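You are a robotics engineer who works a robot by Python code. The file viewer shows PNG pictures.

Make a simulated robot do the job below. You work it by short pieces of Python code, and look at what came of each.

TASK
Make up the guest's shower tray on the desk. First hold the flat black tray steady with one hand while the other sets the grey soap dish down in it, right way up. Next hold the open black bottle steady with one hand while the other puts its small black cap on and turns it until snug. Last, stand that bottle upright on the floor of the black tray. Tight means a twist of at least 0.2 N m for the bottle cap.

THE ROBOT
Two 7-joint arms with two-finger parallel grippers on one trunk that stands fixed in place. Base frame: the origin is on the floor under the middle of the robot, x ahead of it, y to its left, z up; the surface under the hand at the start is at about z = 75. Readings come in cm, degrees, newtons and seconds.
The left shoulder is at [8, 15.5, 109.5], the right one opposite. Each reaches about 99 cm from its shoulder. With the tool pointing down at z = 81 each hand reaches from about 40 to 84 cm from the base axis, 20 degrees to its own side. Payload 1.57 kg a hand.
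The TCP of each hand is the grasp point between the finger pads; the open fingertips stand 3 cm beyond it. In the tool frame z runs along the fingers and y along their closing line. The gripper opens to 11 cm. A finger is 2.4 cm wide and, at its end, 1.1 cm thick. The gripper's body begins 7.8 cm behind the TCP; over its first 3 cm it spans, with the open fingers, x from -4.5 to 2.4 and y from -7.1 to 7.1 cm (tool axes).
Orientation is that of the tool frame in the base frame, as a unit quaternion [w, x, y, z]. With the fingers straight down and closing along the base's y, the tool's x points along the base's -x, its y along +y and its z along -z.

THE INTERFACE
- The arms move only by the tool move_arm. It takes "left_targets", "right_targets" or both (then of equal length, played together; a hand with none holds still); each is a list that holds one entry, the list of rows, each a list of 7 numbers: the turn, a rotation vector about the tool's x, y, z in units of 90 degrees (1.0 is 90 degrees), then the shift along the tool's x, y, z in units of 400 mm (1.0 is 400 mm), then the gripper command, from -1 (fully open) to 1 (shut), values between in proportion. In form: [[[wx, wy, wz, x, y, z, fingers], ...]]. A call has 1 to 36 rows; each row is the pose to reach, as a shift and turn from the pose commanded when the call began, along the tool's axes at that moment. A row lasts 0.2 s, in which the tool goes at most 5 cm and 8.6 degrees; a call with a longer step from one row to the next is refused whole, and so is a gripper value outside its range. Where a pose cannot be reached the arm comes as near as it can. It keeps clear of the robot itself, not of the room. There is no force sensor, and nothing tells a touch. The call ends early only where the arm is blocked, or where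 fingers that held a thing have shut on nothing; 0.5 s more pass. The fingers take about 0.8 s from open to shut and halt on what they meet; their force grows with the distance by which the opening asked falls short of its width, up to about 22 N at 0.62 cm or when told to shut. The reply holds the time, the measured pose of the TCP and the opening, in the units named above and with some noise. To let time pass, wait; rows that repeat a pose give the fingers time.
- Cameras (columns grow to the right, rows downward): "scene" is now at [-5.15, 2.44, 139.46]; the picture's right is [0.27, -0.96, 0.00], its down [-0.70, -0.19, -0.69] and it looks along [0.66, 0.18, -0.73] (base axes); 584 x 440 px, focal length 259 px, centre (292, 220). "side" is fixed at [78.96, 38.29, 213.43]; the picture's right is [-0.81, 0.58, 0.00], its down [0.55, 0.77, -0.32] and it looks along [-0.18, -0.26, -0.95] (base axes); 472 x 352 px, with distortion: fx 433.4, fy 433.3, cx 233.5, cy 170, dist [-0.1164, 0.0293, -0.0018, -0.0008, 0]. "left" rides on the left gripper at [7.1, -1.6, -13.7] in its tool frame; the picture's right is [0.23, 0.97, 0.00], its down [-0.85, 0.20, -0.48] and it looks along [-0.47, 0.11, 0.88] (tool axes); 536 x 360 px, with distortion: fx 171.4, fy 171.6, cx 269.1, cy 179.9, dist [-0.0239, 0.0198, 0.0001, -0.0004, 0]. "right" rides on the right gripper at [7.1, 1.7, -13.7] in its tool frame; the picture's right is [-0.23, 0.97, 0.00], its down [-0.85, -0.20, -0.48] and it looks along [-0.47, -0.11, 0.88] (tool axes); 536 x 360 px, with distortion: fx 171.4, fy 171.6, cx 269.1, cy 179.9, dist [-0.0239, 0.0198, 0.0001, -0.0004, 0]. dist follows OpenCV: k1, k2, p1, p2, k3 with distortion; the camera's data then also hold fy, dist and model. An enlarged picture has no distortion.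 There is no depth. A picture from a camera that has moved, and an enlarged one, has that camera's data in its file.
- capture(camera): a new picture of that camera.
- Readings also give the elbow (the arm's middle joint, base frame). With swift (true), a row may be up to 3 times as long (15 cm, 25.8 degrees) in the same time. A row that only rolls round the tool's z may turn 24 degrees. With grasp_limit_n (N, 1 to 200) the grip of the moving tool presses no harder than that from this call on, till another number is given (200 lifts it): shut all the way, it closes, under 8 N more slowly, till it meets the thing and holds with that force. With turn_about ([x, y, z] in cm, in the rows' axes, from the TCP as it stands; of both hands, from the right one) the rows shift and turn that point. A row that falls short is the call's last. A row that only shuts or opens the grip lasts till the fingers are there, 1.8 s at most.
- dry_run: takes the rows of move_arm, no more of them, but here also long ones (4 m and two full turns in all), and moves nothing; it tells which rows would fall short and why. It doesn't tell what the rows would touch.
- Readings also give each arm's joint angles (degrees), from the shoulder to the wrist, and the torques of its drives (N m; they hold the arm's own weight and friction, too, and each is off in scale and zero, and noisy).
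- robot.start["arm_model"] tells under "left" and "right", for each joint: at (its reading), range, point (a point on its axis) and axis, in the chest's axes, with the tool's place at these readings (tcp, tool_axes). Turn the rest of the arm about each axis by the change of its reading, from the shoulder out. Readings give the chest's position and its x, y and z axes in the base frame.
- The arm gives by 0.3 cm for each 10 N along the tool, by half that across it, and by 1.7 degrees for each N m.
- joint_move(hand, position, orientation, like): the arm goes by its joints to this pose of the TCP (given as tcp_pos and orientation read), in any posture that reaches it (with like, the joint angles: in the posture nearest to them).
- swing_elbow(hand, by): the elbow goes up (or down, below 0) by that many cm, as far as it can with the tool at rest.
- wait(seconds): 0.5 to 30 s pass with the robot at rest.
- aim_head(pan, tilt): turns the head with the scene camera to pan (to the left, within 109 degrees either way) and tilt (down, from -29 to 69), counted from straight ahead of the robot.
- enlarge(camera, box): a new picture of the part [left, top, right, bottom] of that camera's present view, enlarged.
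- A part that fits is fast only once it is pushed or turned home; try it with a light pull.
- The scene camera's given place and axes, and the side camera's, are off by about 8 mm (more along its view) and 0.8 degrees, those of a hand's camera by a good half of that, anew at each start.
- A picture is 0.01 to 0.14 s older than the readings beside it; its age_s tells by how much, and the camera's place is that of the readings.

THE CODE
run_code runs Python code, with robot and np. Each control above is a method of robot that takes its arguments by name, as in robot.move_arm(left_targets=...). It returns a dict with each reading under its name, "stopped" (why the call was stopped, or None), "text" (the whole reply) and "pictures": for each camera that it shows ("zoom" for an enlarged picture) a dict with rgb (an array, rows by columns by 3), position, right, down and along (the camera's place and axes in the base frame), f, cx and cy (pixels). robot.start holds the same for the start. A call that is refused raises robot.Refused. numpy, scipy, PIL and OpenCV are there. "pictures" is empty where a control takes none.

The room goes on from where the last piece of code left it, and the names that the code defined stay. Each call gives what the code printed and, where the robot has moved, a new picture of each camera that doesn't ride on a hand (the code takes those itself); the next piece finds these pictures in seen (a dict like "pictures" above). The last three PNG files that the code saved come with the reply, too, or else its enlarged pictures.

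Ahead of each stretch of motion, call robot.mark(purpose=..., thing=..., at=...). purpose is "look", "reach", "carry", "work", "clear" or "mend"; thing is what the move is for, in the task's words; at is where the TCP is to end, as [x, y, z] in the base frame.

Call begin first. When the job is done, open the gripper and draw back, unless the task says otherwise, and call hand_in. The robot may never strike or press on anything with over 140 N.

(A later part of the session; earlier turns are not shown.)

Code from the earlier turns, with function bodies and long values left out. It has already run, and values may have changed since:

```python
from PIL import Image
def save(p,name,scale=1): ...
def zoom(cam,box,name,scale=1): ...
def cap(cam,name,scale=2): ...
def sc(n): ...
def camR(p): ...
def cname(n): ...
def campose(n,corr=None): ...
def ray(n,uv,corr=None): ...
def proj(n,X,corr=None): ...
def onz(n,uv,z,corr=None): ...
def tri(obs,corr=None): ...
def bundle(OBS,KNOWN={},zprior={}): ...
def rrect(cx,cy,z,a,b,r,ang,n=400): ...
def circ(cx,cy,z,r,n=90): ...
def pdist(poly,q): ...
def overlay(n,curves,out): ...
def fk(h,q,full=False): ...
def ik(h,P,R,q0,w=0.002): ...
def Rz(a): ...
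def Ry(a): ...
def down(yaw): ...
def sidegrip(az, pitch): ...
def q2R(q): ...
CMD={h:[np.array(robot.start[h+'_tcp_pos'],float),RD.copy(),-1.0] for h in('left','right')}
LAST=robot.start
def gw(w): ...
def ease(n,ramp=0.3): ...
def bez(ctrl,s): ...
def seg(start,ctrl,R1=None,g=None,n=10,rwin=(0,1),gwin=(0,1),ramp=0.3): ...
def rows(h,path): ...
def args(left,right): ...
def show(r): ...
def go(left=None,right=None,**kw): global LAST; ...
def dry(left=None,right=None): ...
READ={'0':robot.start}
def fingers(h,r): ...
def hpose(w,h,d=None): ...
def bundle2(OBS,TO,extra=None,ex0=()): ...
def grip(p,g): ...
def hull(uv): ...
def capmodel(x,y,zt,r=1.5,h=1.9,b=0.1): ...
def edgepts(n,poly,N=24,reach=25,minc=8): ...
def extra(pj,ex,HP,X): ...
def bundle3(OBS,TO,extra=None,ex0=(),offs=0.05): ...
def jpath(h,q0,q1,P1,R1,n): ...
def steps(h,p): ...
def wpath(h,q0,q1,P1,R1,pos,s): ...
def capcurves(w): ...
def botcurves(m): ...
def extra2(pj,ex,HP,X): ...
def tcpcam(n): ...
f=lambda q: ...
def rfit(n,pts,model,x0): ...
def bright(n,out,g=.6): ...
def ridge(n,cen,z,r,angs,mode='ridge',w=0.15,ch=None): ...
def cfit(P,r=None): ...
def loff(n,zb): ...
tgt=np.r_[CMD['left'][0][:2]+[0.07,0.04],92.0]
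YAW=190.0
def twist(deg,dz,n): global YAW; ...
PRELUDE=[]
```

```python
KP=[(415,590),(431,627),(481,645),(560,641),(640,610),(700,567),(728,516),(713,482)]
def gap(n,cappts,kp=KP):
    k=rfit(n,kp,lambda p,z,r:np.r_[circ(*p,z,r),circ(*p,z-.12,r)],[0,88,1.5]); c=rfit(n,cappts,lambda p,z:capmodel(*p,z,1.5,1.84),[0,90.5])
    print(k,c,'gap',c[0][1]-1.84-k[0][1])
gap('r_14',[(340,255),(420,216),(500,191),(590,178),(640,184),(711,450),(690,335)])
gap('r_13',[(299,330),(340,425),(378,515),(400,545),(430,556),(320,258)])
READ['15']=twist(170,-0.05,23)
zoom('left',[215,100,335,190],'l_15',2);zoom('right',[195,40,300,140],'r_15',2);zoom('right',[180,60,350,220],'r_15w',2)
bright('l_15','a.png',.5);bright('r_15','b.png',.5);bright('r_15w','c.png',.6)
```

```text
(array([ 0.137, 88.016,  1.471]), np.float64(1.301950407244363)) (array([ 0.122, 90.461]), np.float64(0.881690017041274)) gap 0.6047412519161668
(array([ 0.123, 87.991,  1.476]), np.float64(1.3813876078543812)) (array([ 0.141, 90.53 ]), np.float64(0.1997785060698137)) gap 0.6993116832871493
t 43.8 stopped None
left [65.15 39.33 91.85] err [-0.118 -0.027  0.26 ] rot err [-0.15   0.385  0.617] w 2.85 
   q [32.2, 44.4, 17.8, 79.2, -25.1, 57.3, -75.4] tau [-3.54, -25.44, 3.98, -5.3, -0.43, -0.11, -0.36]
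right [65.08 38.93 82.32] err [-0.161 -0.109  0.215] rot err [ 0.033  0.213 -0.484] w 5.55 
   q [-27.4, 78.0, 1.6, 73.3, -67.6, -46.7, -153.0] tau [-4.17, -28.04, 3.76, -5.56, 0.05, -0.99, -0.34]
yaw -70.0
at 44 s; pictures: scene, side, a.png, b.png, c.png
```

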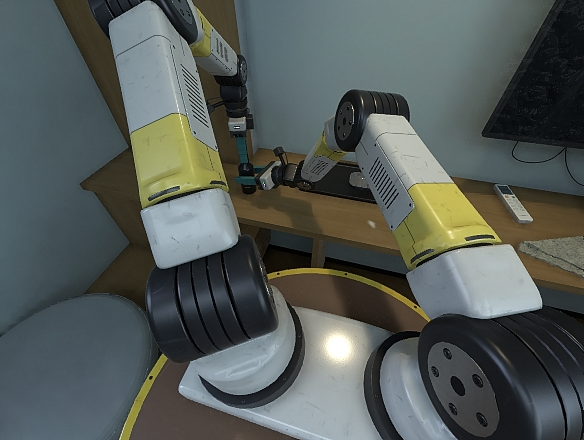

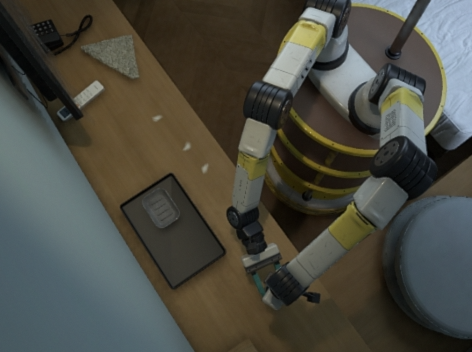

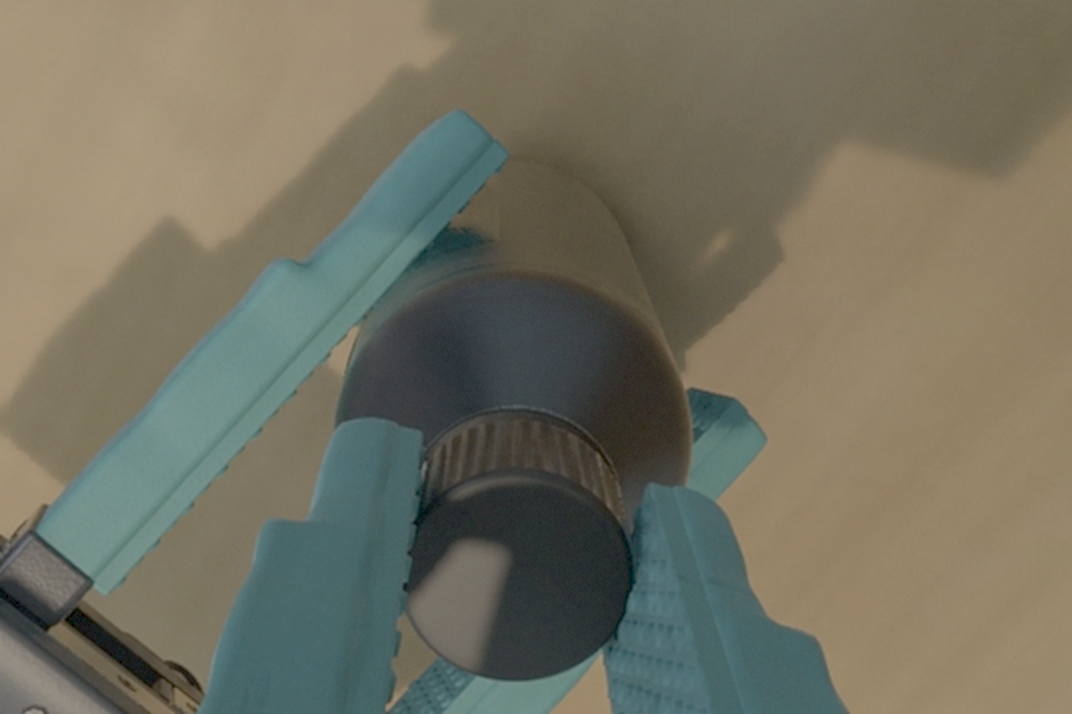

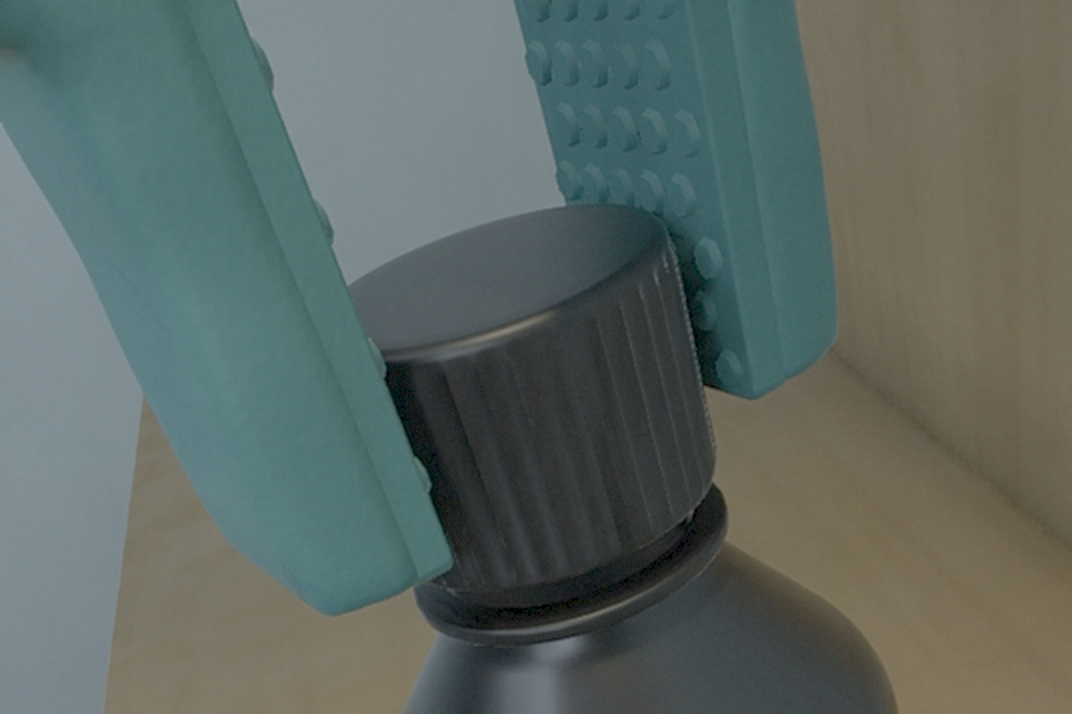

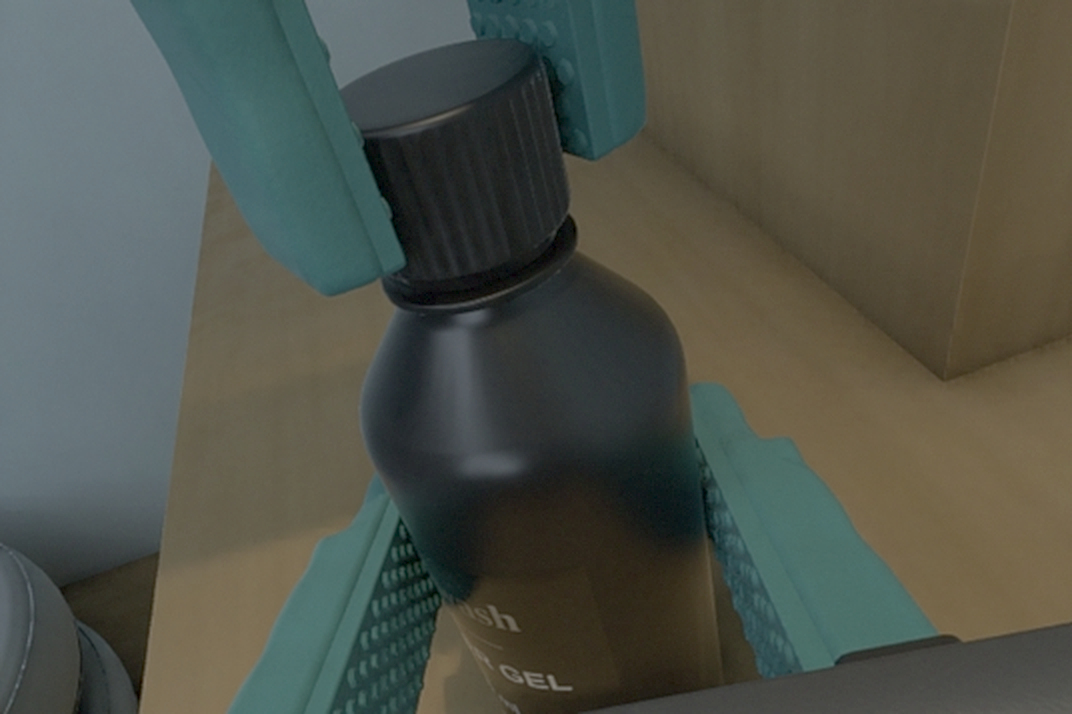

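```python
zoom('left',[245,140,305,180],'l_15z',2)
gap('r_15',[(360,275),(430,243),(510,218),(600,204),(650,211),(716,470),(694,345)])
READ['16']=twist(14,0,4)
zoom('left',[245,140,305,180],'l_16z',2);zoom('right',[195,40,300,140],'r_16',2);zoom('right',[180,60,350,220],'r_16w',2)
def pair(ns,box,out,g=.5):
    ims=[np.array(Image.open(n+'.png').convert('RGB').crop(box)) for n in ns]; Image.fromarray((255*(np.vstack(ims)/255.)**g).astype(np.uint8)).save(out)
pair(['l_15z','l_16z'],(150,100,900,450),'a.png');bright('r_16','b.png',.5);bright('r_16w','c.png',.6)
```

```text
(array([ 0.135, 88.037,  1.462]), np.float64(1.312968192431185)) (array([ 0.127, 90.266]), np.float64(1.4765809926952707)) gap 0.38923090555697115
t 44.8 stopped None
left [65.19 39.33 91.83] err [-0.078 -0.027  0.24 ] rot err [-0.102  0.4    1.218] w 2.9 
   q [33.7, 44.9, 20.5, 79.1, -27.5, 58.0, -87.1] tau [-4.62, -26.64, 4.4, -4.68, -0.7, 0.07, -0.81]
right [65.11 38.96 82.32] err [-0.131 -0.079  0.215] rot err [-0.036  0.177 -1.117] w 5.55 
   q [-27.4, 77.9, 1.8, 73.7, -66.6, -46.3, -153.8] tau [-4.62, -28.04, 3.24, -6.12, -0.38, -1.12, -0.36]
yaw -84.0
at 45 s; pictures: scene, side, a.png, b.png, c.png
```

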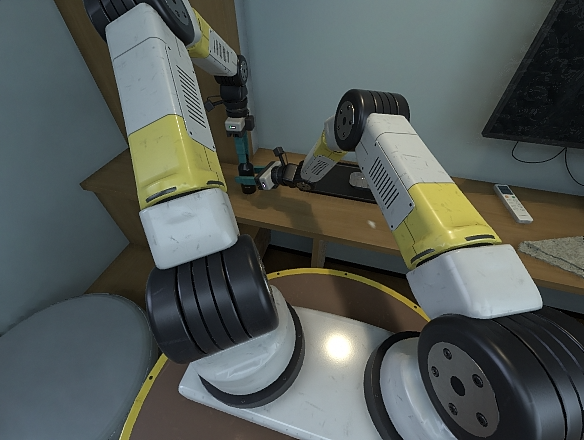

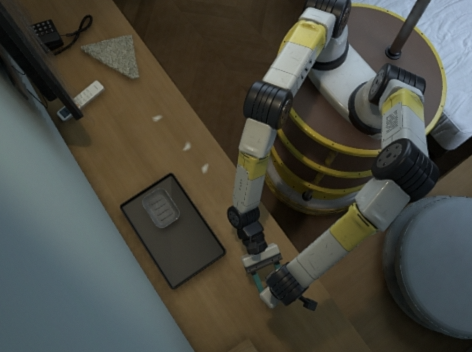

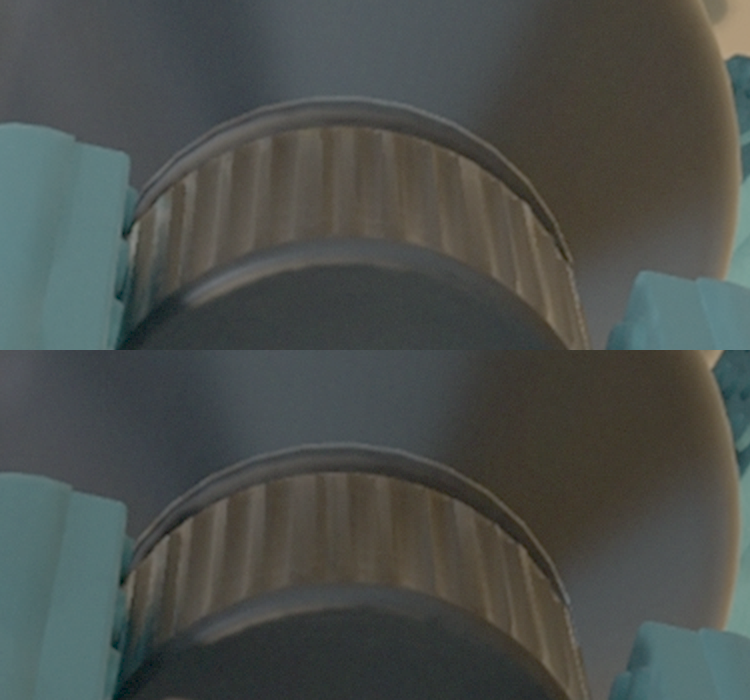

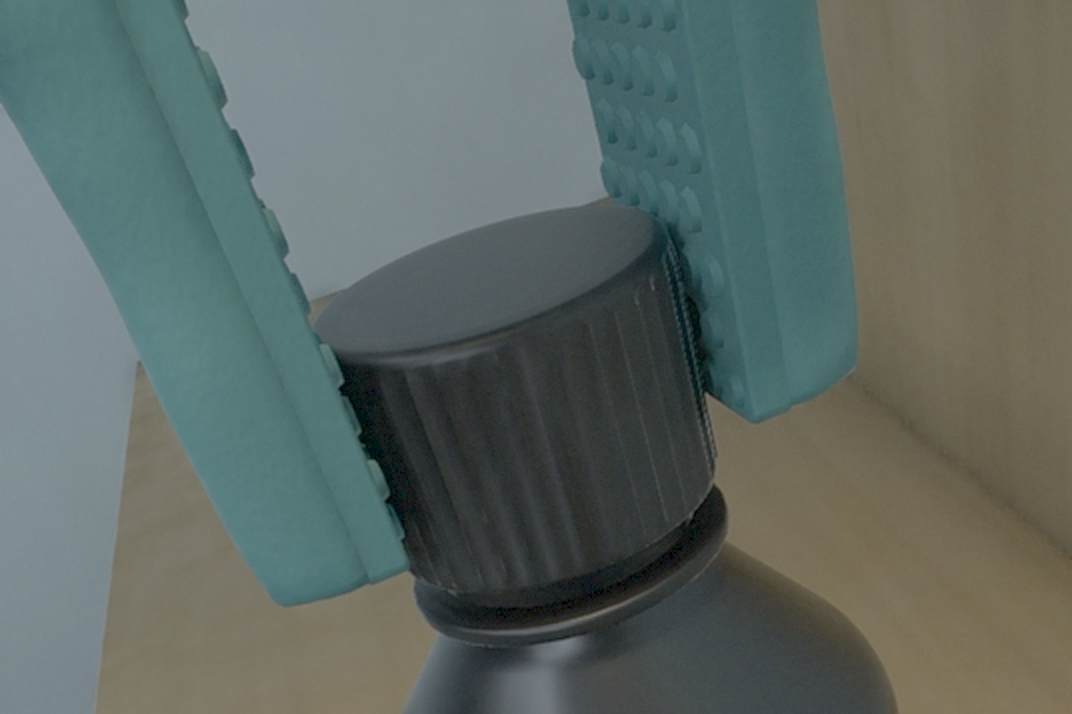

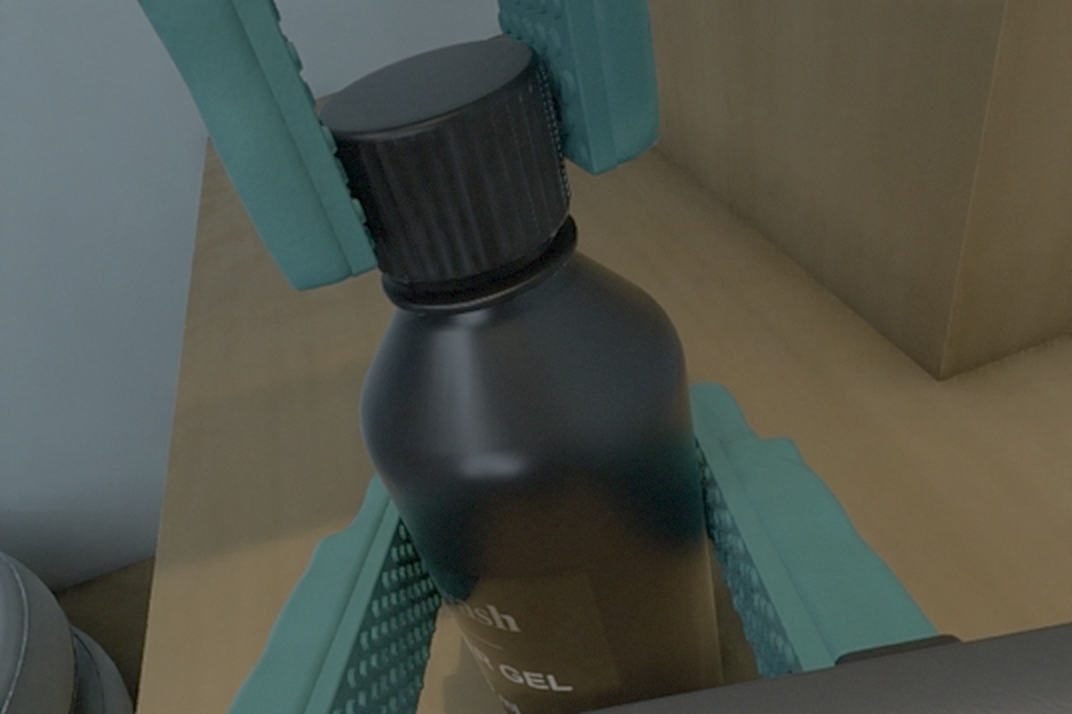

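```python
P0=CMD['left'][0]
pl=grip([CMD['left']],gw(6.0))
pl+=seg(pl[-1],[P0+[0,0,11],[57,47,105]],None,-1.0,n=9,gwin=(.3,.9))
r=robot.dry_run(**args(pl,None)); print(r['text'])
if 'every row is in reach'==r['text'].strip():
    robot.mark(purpose='clear',thing='small black cap',at=[57,47,105])
    READ['17']=go(pl,None)
    zoom('right',[180,60,350,220],'r_17w',2);bright('r_17w','a.png',.6);zoom('scene',[220,130,400,230],'s_17',2)
RT=sidegrip(62,18); PT_=np.array([79.7,12.6,0])-0.5*RT[:,2]; PT_[2]=CMD['right'][0][2]+0.3
P0=CMD['right'][0]
pr=seg(CMD['right'],[P0+[0,0,8],PT_+[0,0,10.5],PT_+[0,0,1.2]],RT,n=15,rwin=(.1,.85))
pr+=seg(pr[-1],[PT_],n=4); print(steps('right',pr))
q=LAST['right_joint angles']
for p in pr:
    q,e=ik('right',p[0],p[1],q,0.02); print(p[0],np.round(q),round(e,2))
print(robot.dry_run(**args(None,pr))['text'])
```

```text
every row is in reach
t 47.6 stopped None
left [ 56.87  46.83 105.07] err [-0.13 -0.17  0.07] rot err [-0.077 -0.085  0.   ] w 10.91 
   q [45.3, 29.3, 23.3, 81.9, -20.9, 67.8, -101.7] tau [-3.77, -23.78, 3.49, -6.72, -0.28, 0.11, -0.04]
right [65.09 38.98 82.32] err [-0.151 -0.059  0.215] rot err [0.205 0.125 0.165] w 5.55 
   q [-27.3, 78.2, 1.4, 72.8, -68.4, -47.0, -152.4] tau [-2.64, -28.62, 2.76, -5.66, 0.05, -0.86, -0.16]
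(np.float64(3.0446068985022854), np.float64(1.6947864132961037))
[65.289 38.949 82.896] [ -27.   78.    1.   72.  -69.  -46. -151.] 0.0
[65.593 38.375 84.212] [ -27.   76.    1.   73.  -70.  -46. -150.] 0.0
[66.324 36.996 85.683] [ -26.   74.    1.   76.  -69.  -46. -151.] 0.01
[67.48  34.815 87.035] [ -24.   71.    1.   78.  -69.  -46. -151.] 0.0
[68.824 32.28  88.05 ] [ -22.   69.    1.   80.  -70.  -47. -151.] 0.0
[70.211 29.662 88.75 ] [ -20.   68.    1.   81.  -70.  -47. -151.] 0.0
[71.621 27.002 89.2  ] [ -18.   67.    1.   82.  -71.  -47. -150.] 0.0
[73.043 24.318 89.419] [ -15.   66.    0.   82.  -72.  -48. -150.] 0.0
[74.469 21.628 89.398] [ -13.   66.    0.   82.  -73.  -48. -150.] 0.0
[75.887 18.952 89.094] [ -11.   66.    0.   81.  -73.  -48. -149.] 0.0
[77.275 16.335 88.403] [  -8.   67.   -0.   80.  -74.  -49. -149.] 0.0
[78.464 14.09  87.219] [  -6.   68.   -0.   79.  -75.  -49. -149.] 0.0
[79.18  12.74  85.737] [  -5.   70.   -0.   76.  -76.  -50. -148.] 0.01
[79.441 12.248 84.39 ] [  -4.   72.   -0.   75.  -76.  -50. -148.] 0.0
[79.477 12.18  83.605] [  -4.   73.   -0.   74.  -76.  -50. -149.] 0.0
[79.477 12.18  83.387] [  -4.   73.   -0.   74.  -76.  -50. -149.] 0.0
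[79.477 12.18  83.004] [  -4.   74.   -0.   74.  -76.  -51. -149.] 0.0
[79.477 12.18  82.621] [  -4.   74.   -0.   73.  -76.  -51. -149.] 0.0
[79.477 12.18  82.405] [  -4.   74.   -0.   73.  -76.  -51. -149.] 0.0
every row is in reach
at 48 s; pictures: scene, side, r_17w.png, a.png, s_17.png
```

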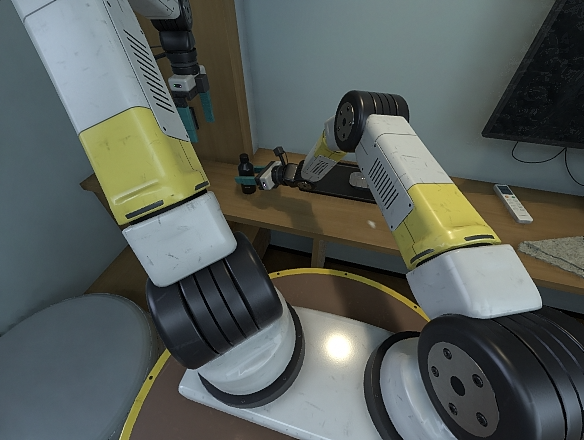

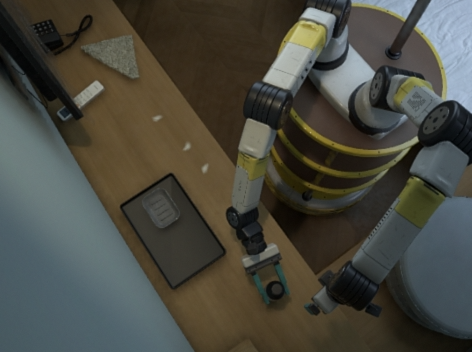

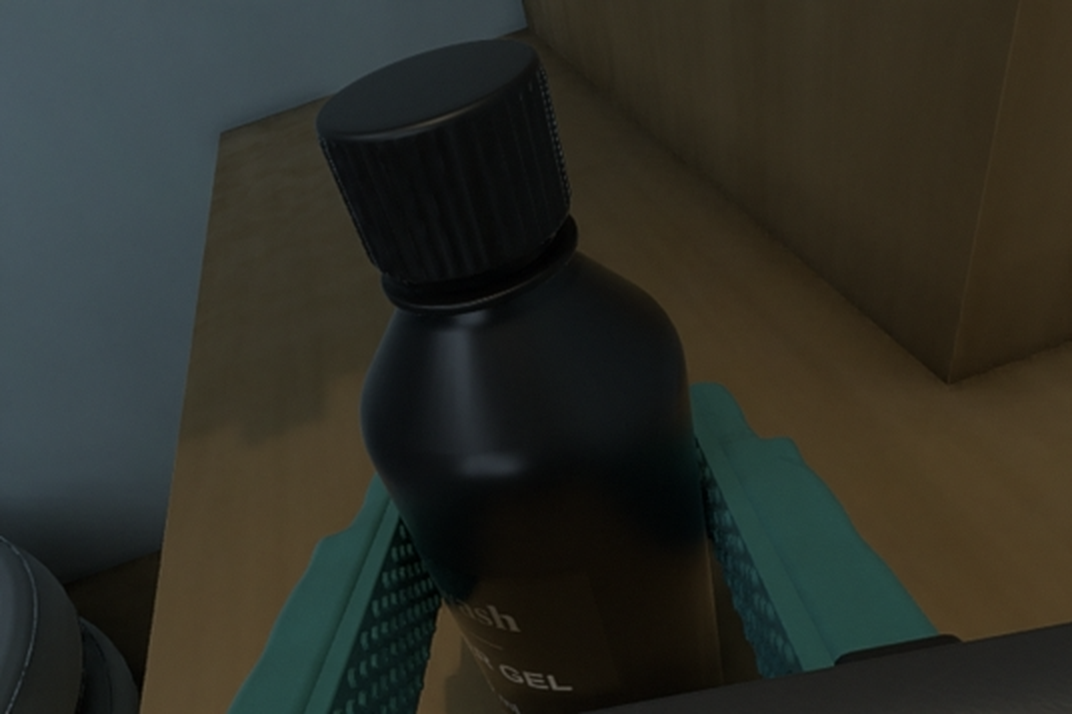

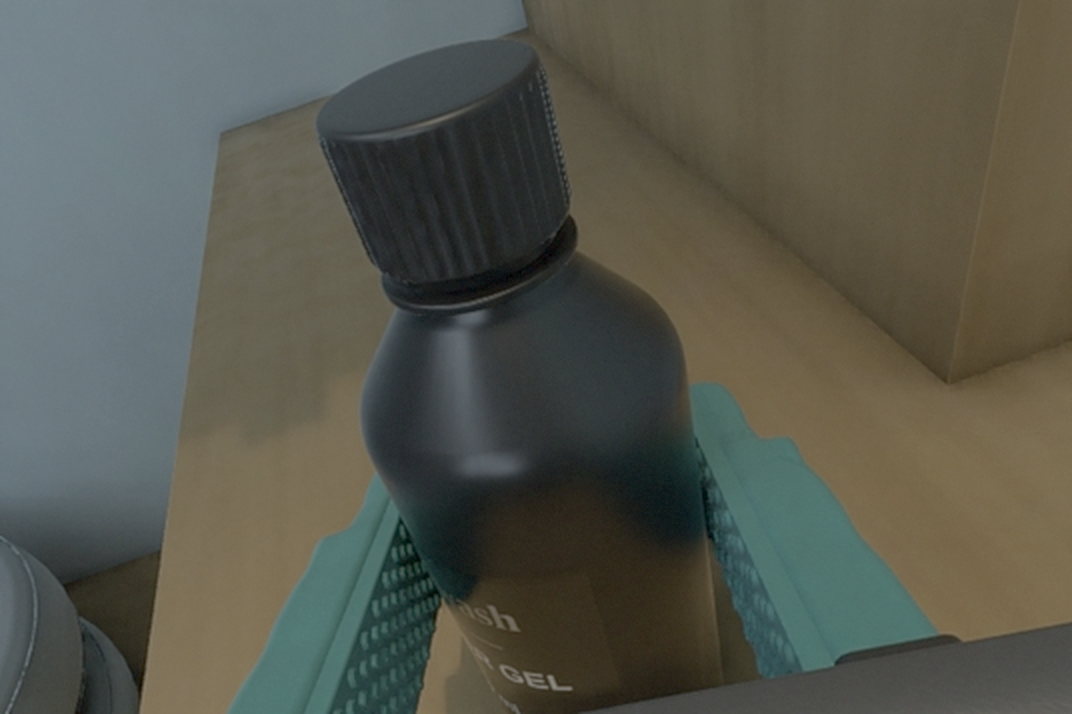

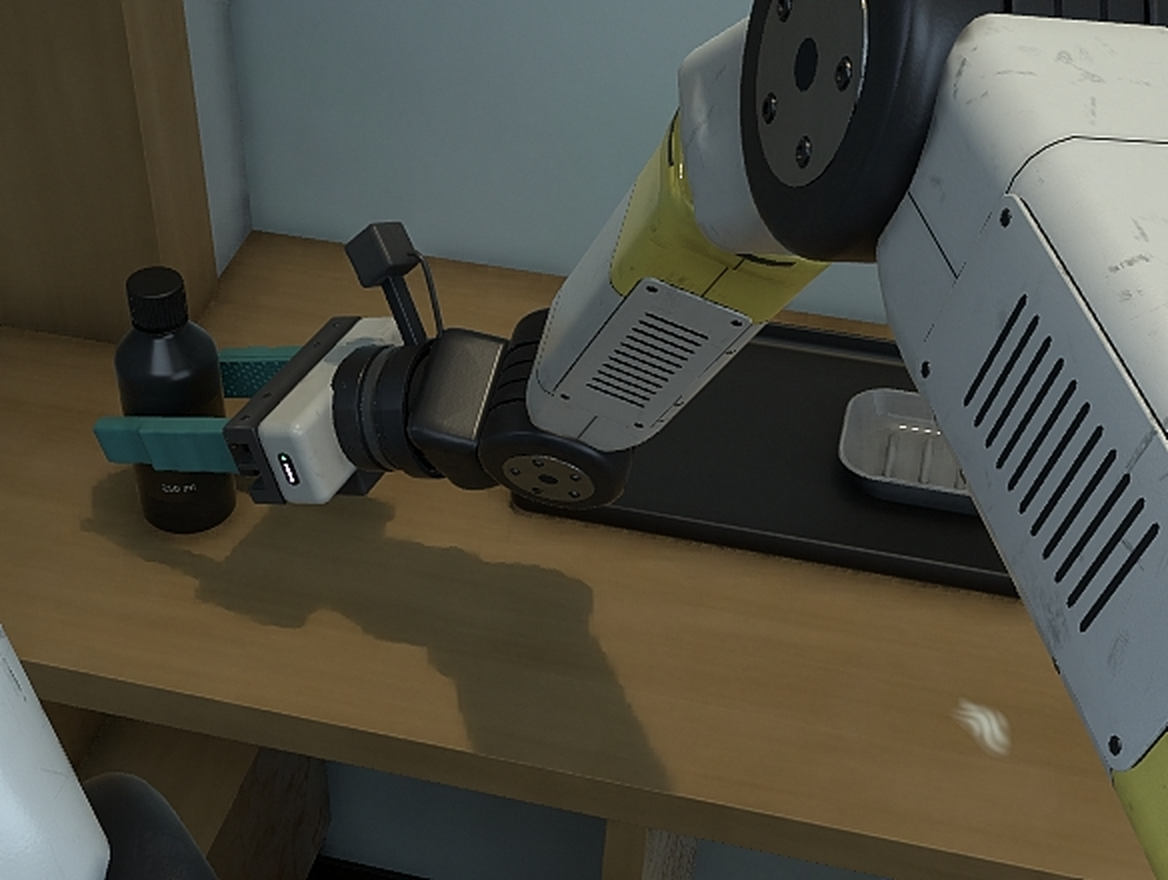

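```python
robot.mark(purpose='carry',thing='black bottle',at=[float(v) for v in PT_])
READ['18']=go(None,pr)
zoom('right',[180,60,350,220],'r_18w',2);bright('r_18w','a.png',.6);zoom('scene',[285,125,400,212],'s_18',2);bright('s_18','b.png',.65);zoom('side',[100,165,250,295],'t_18',2)
```

```text
t 51.7 stopped None
left [ 56.83  46.85 105.07] err [-0.17 -0.15  0.07] rot err [-0.077 -0.085  0.   ] w 10.91 
   q [45.4, 29.3, 23.3, 82.0, -20.9, 67.8, -101.8] tau [-3.39, -23.35, 3.5, -6.46, -0.28, 0.13, 0.01]
right [79.38 12.03 82.66] err [-0.097 -0.15   0.255] rot err [ 0.187  0.136 -0.091] w 5.55 
   q [-7.8, 73.5, -6.8, 75.0, -71.1, -55.1, -148.9] tau [-4.14, -26.72, 0.73, -5.63, -0.07, -0.72, -0.03]
at 52 s; pictures: scene, side, s_18.png, b.png, t_18.png
```

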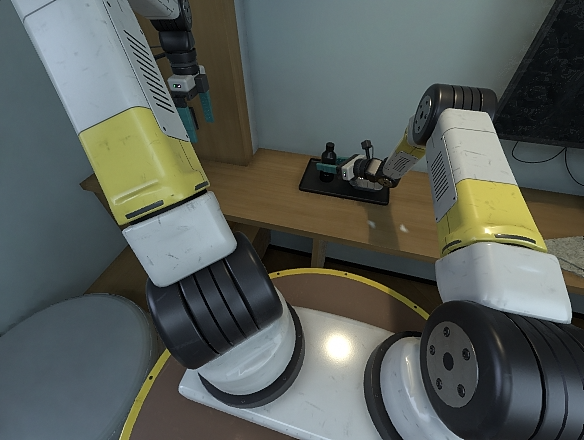

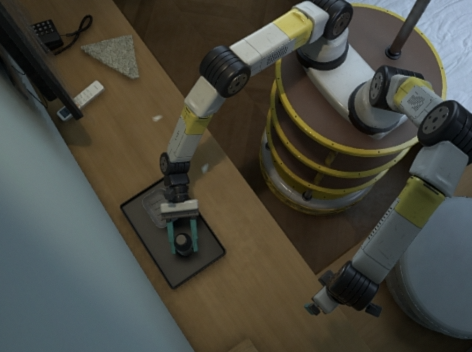

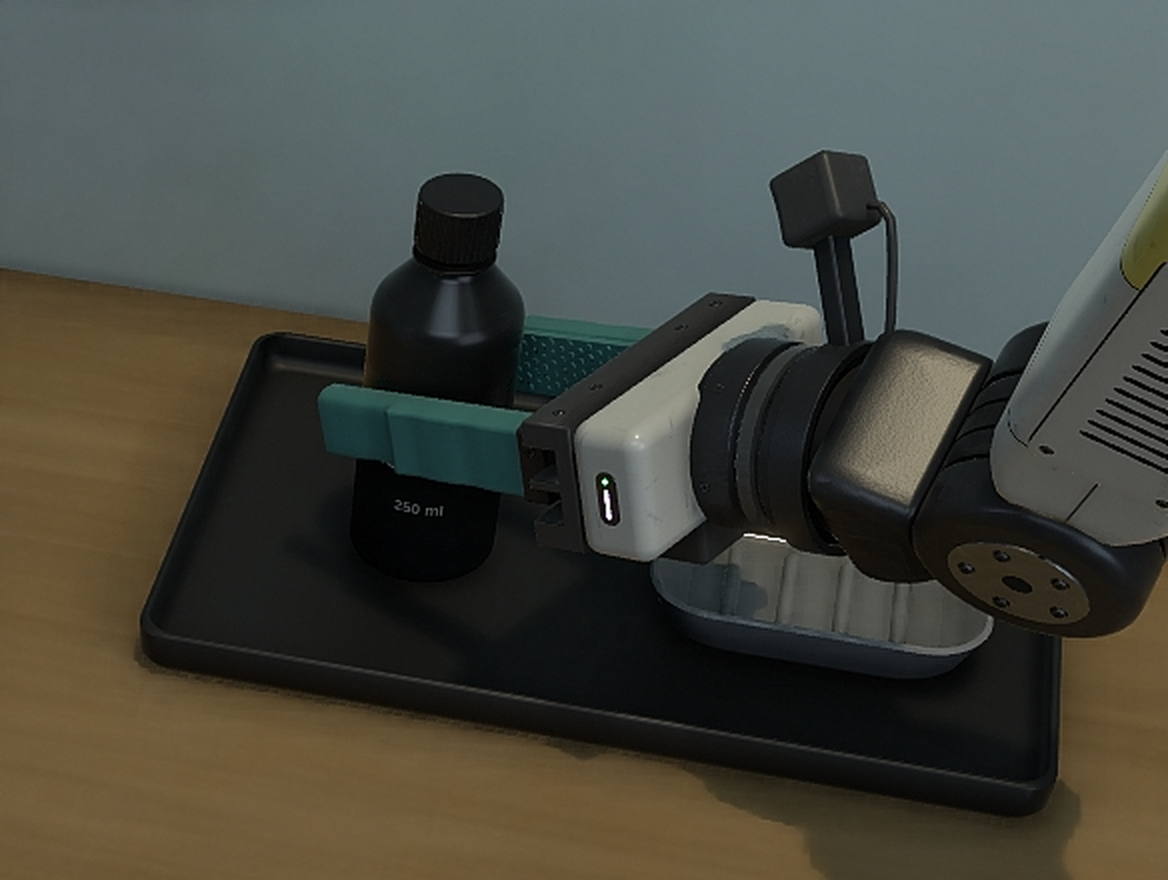

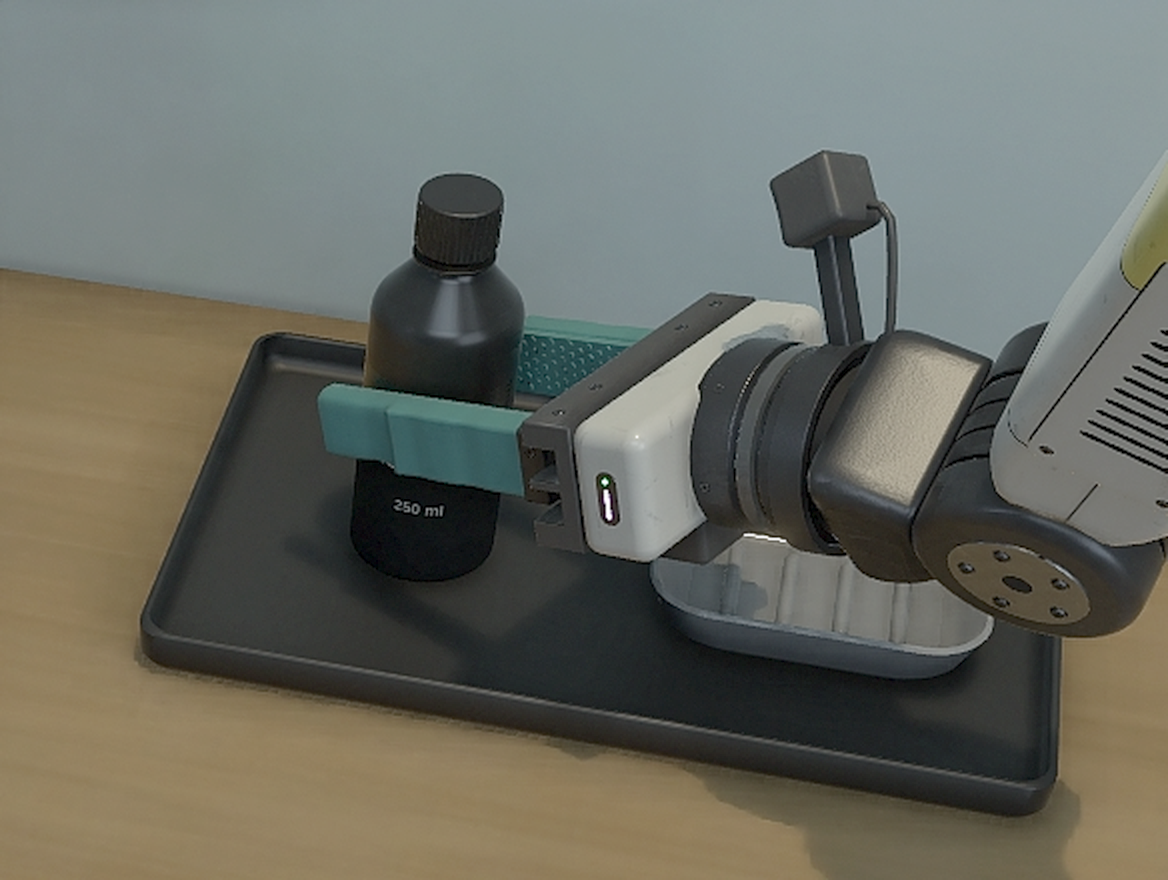

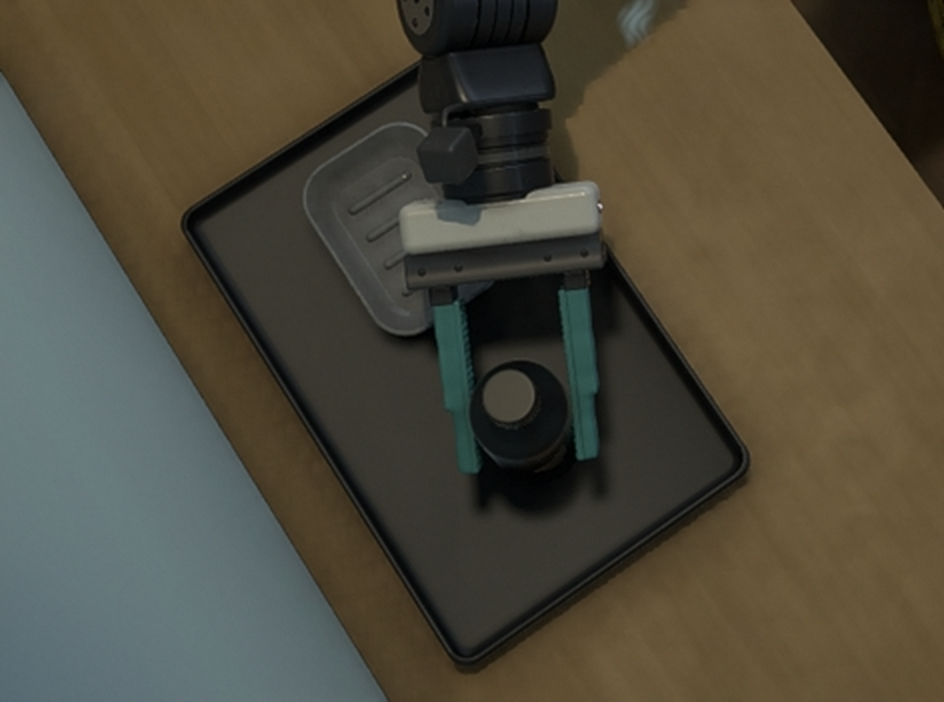

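```python
P0=CMD['right'][0]; END=P0-14*RT[:,2]+[0,0,10]
pr=grip([CMD['right']],-1.0)
pr+=seg(pr[-1],[P0-9*RT[:,2]+[0,0,.7],END],n=10)
r=robot.dry_run(**args(None,pr)); print(r['text'])
if 'every row is in reach'==r['text'].strip():
    robot.mark(purpose='clear',thing='black bottle',at=[float(v) for v in END])
    READ['19']=go(None,pr)
    zoom('scene',[285,125,400,212],'s_19',2);zoom('side',[100,165,250,295],'t_19',2);zoom('right',[190,90,340,220],'r_19',2)
```

```text
every row is in reach
t 55.2 stopped None
left [ 56.88  46.8  105.07] err [-0.12 -0.2   0.07] rot err [-0.162 -0.008  0.   ] w 10.91 
   q [45.3, 29.4, 23.3, 81.8, -21.0, 67.9, -101.7] tau [-2.99, -24.33, 3.49, -6.66, -0.3, 0.05, -0.08]
right [73.17  0.4  96.83] err [-0.056 -0.024  0.099] rot err [-0.185  0.395 -0.198] w 10.99 
   q [-2.8, 49.3, -11.8, 98.3, -80.2, -62.3, -146.4] tau [-2.99, -24.8, 1.49, -6.38, 0.28, -1.23, -0.05]
at 55 s; pictures: scene, side, s_19.png, t_19.png, r_19.png
```

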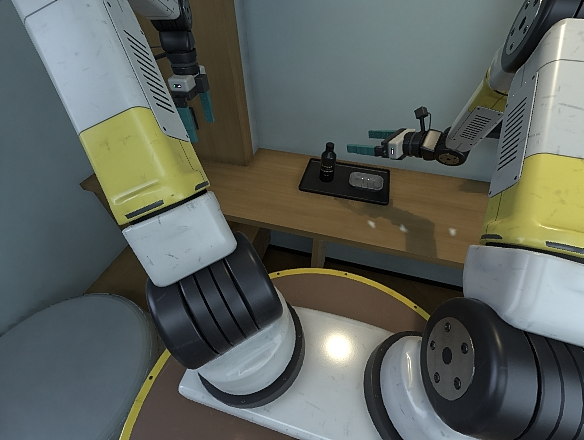

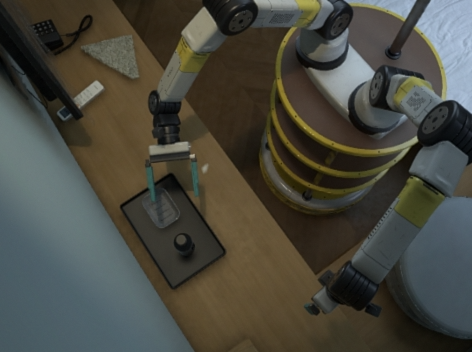

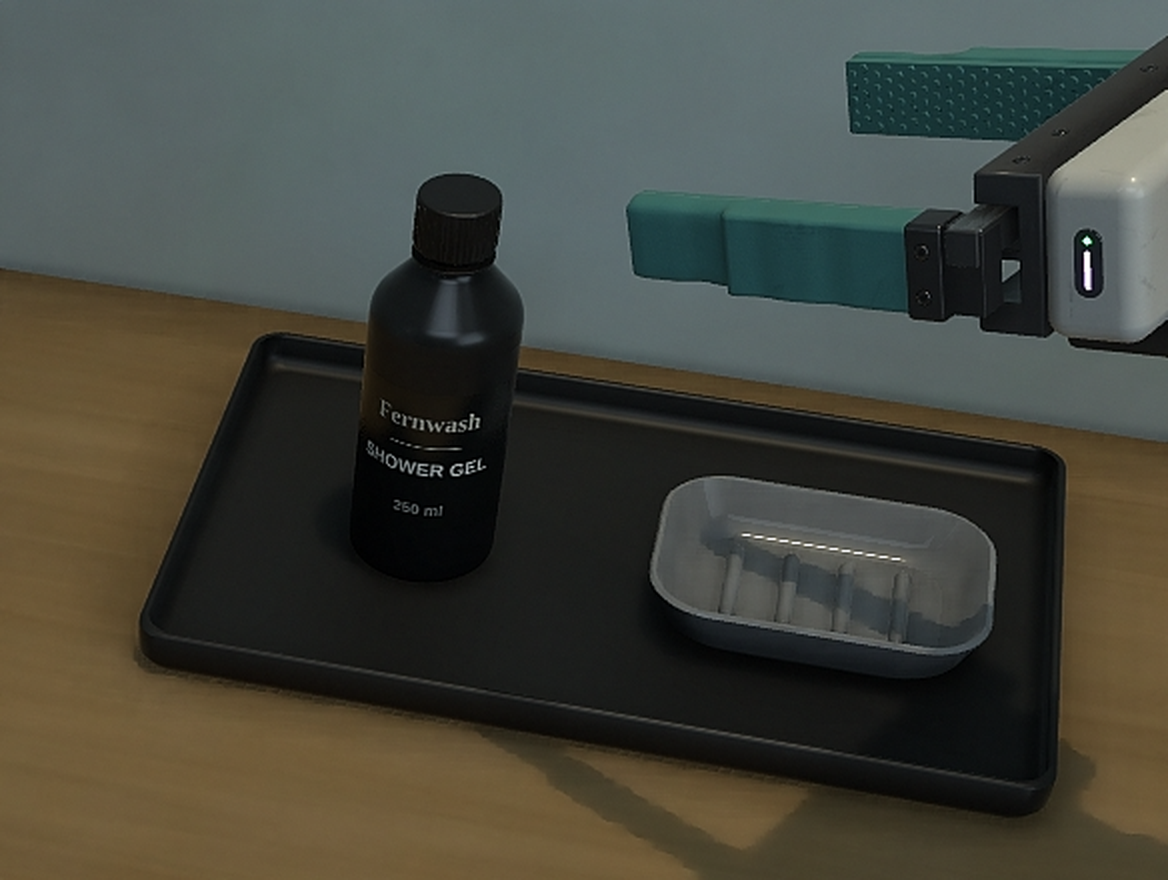

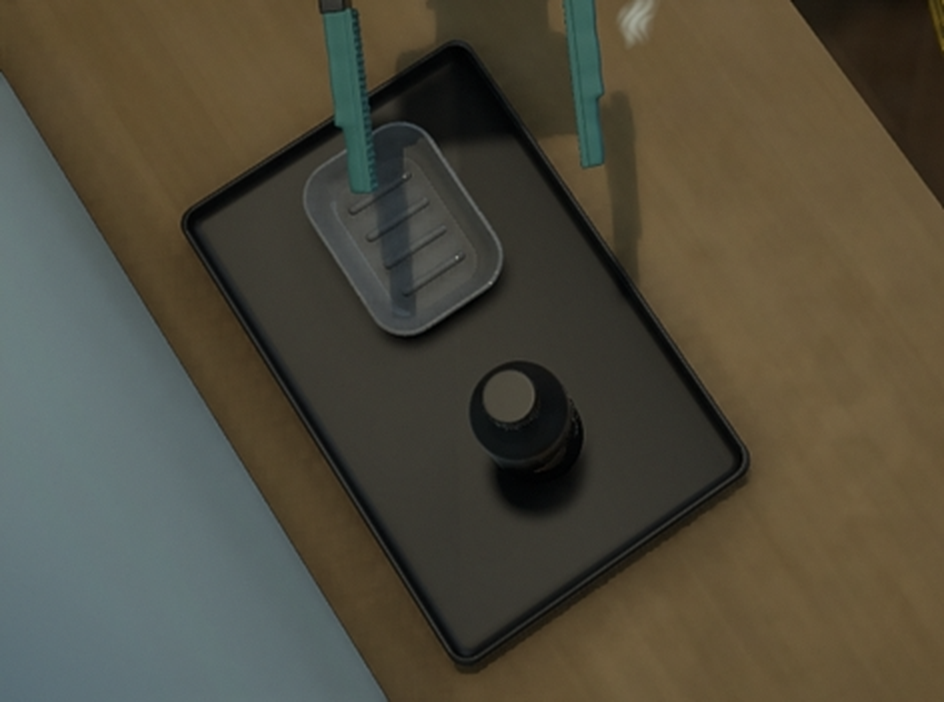

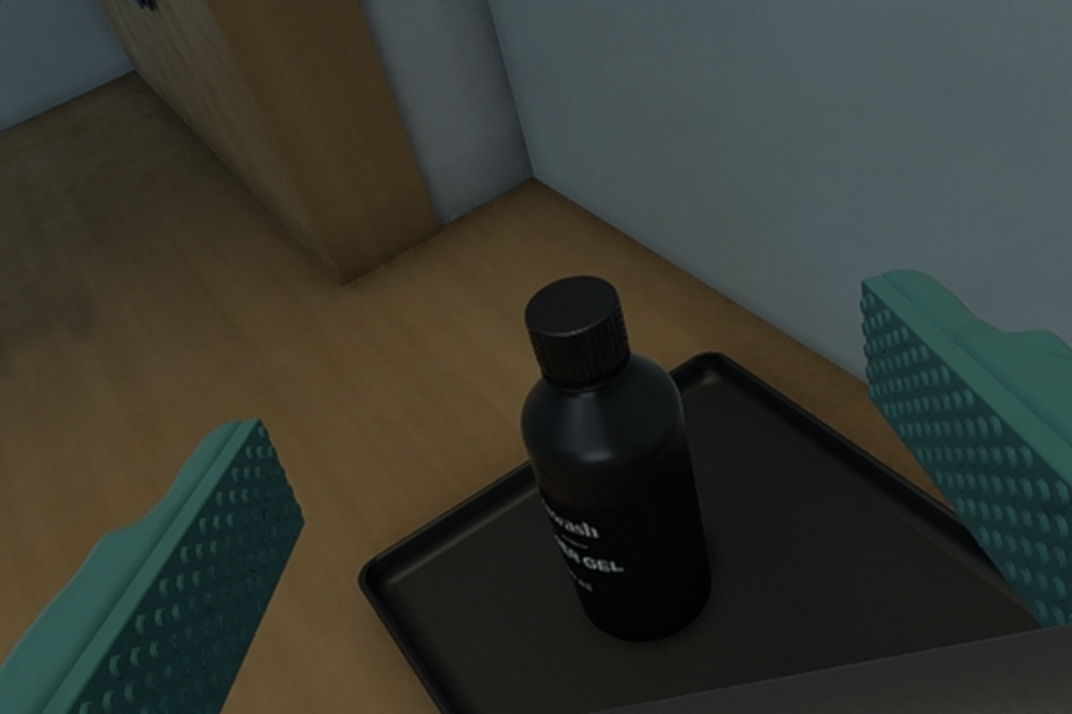

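Request:
hand_in()

```text
Handed in.
```

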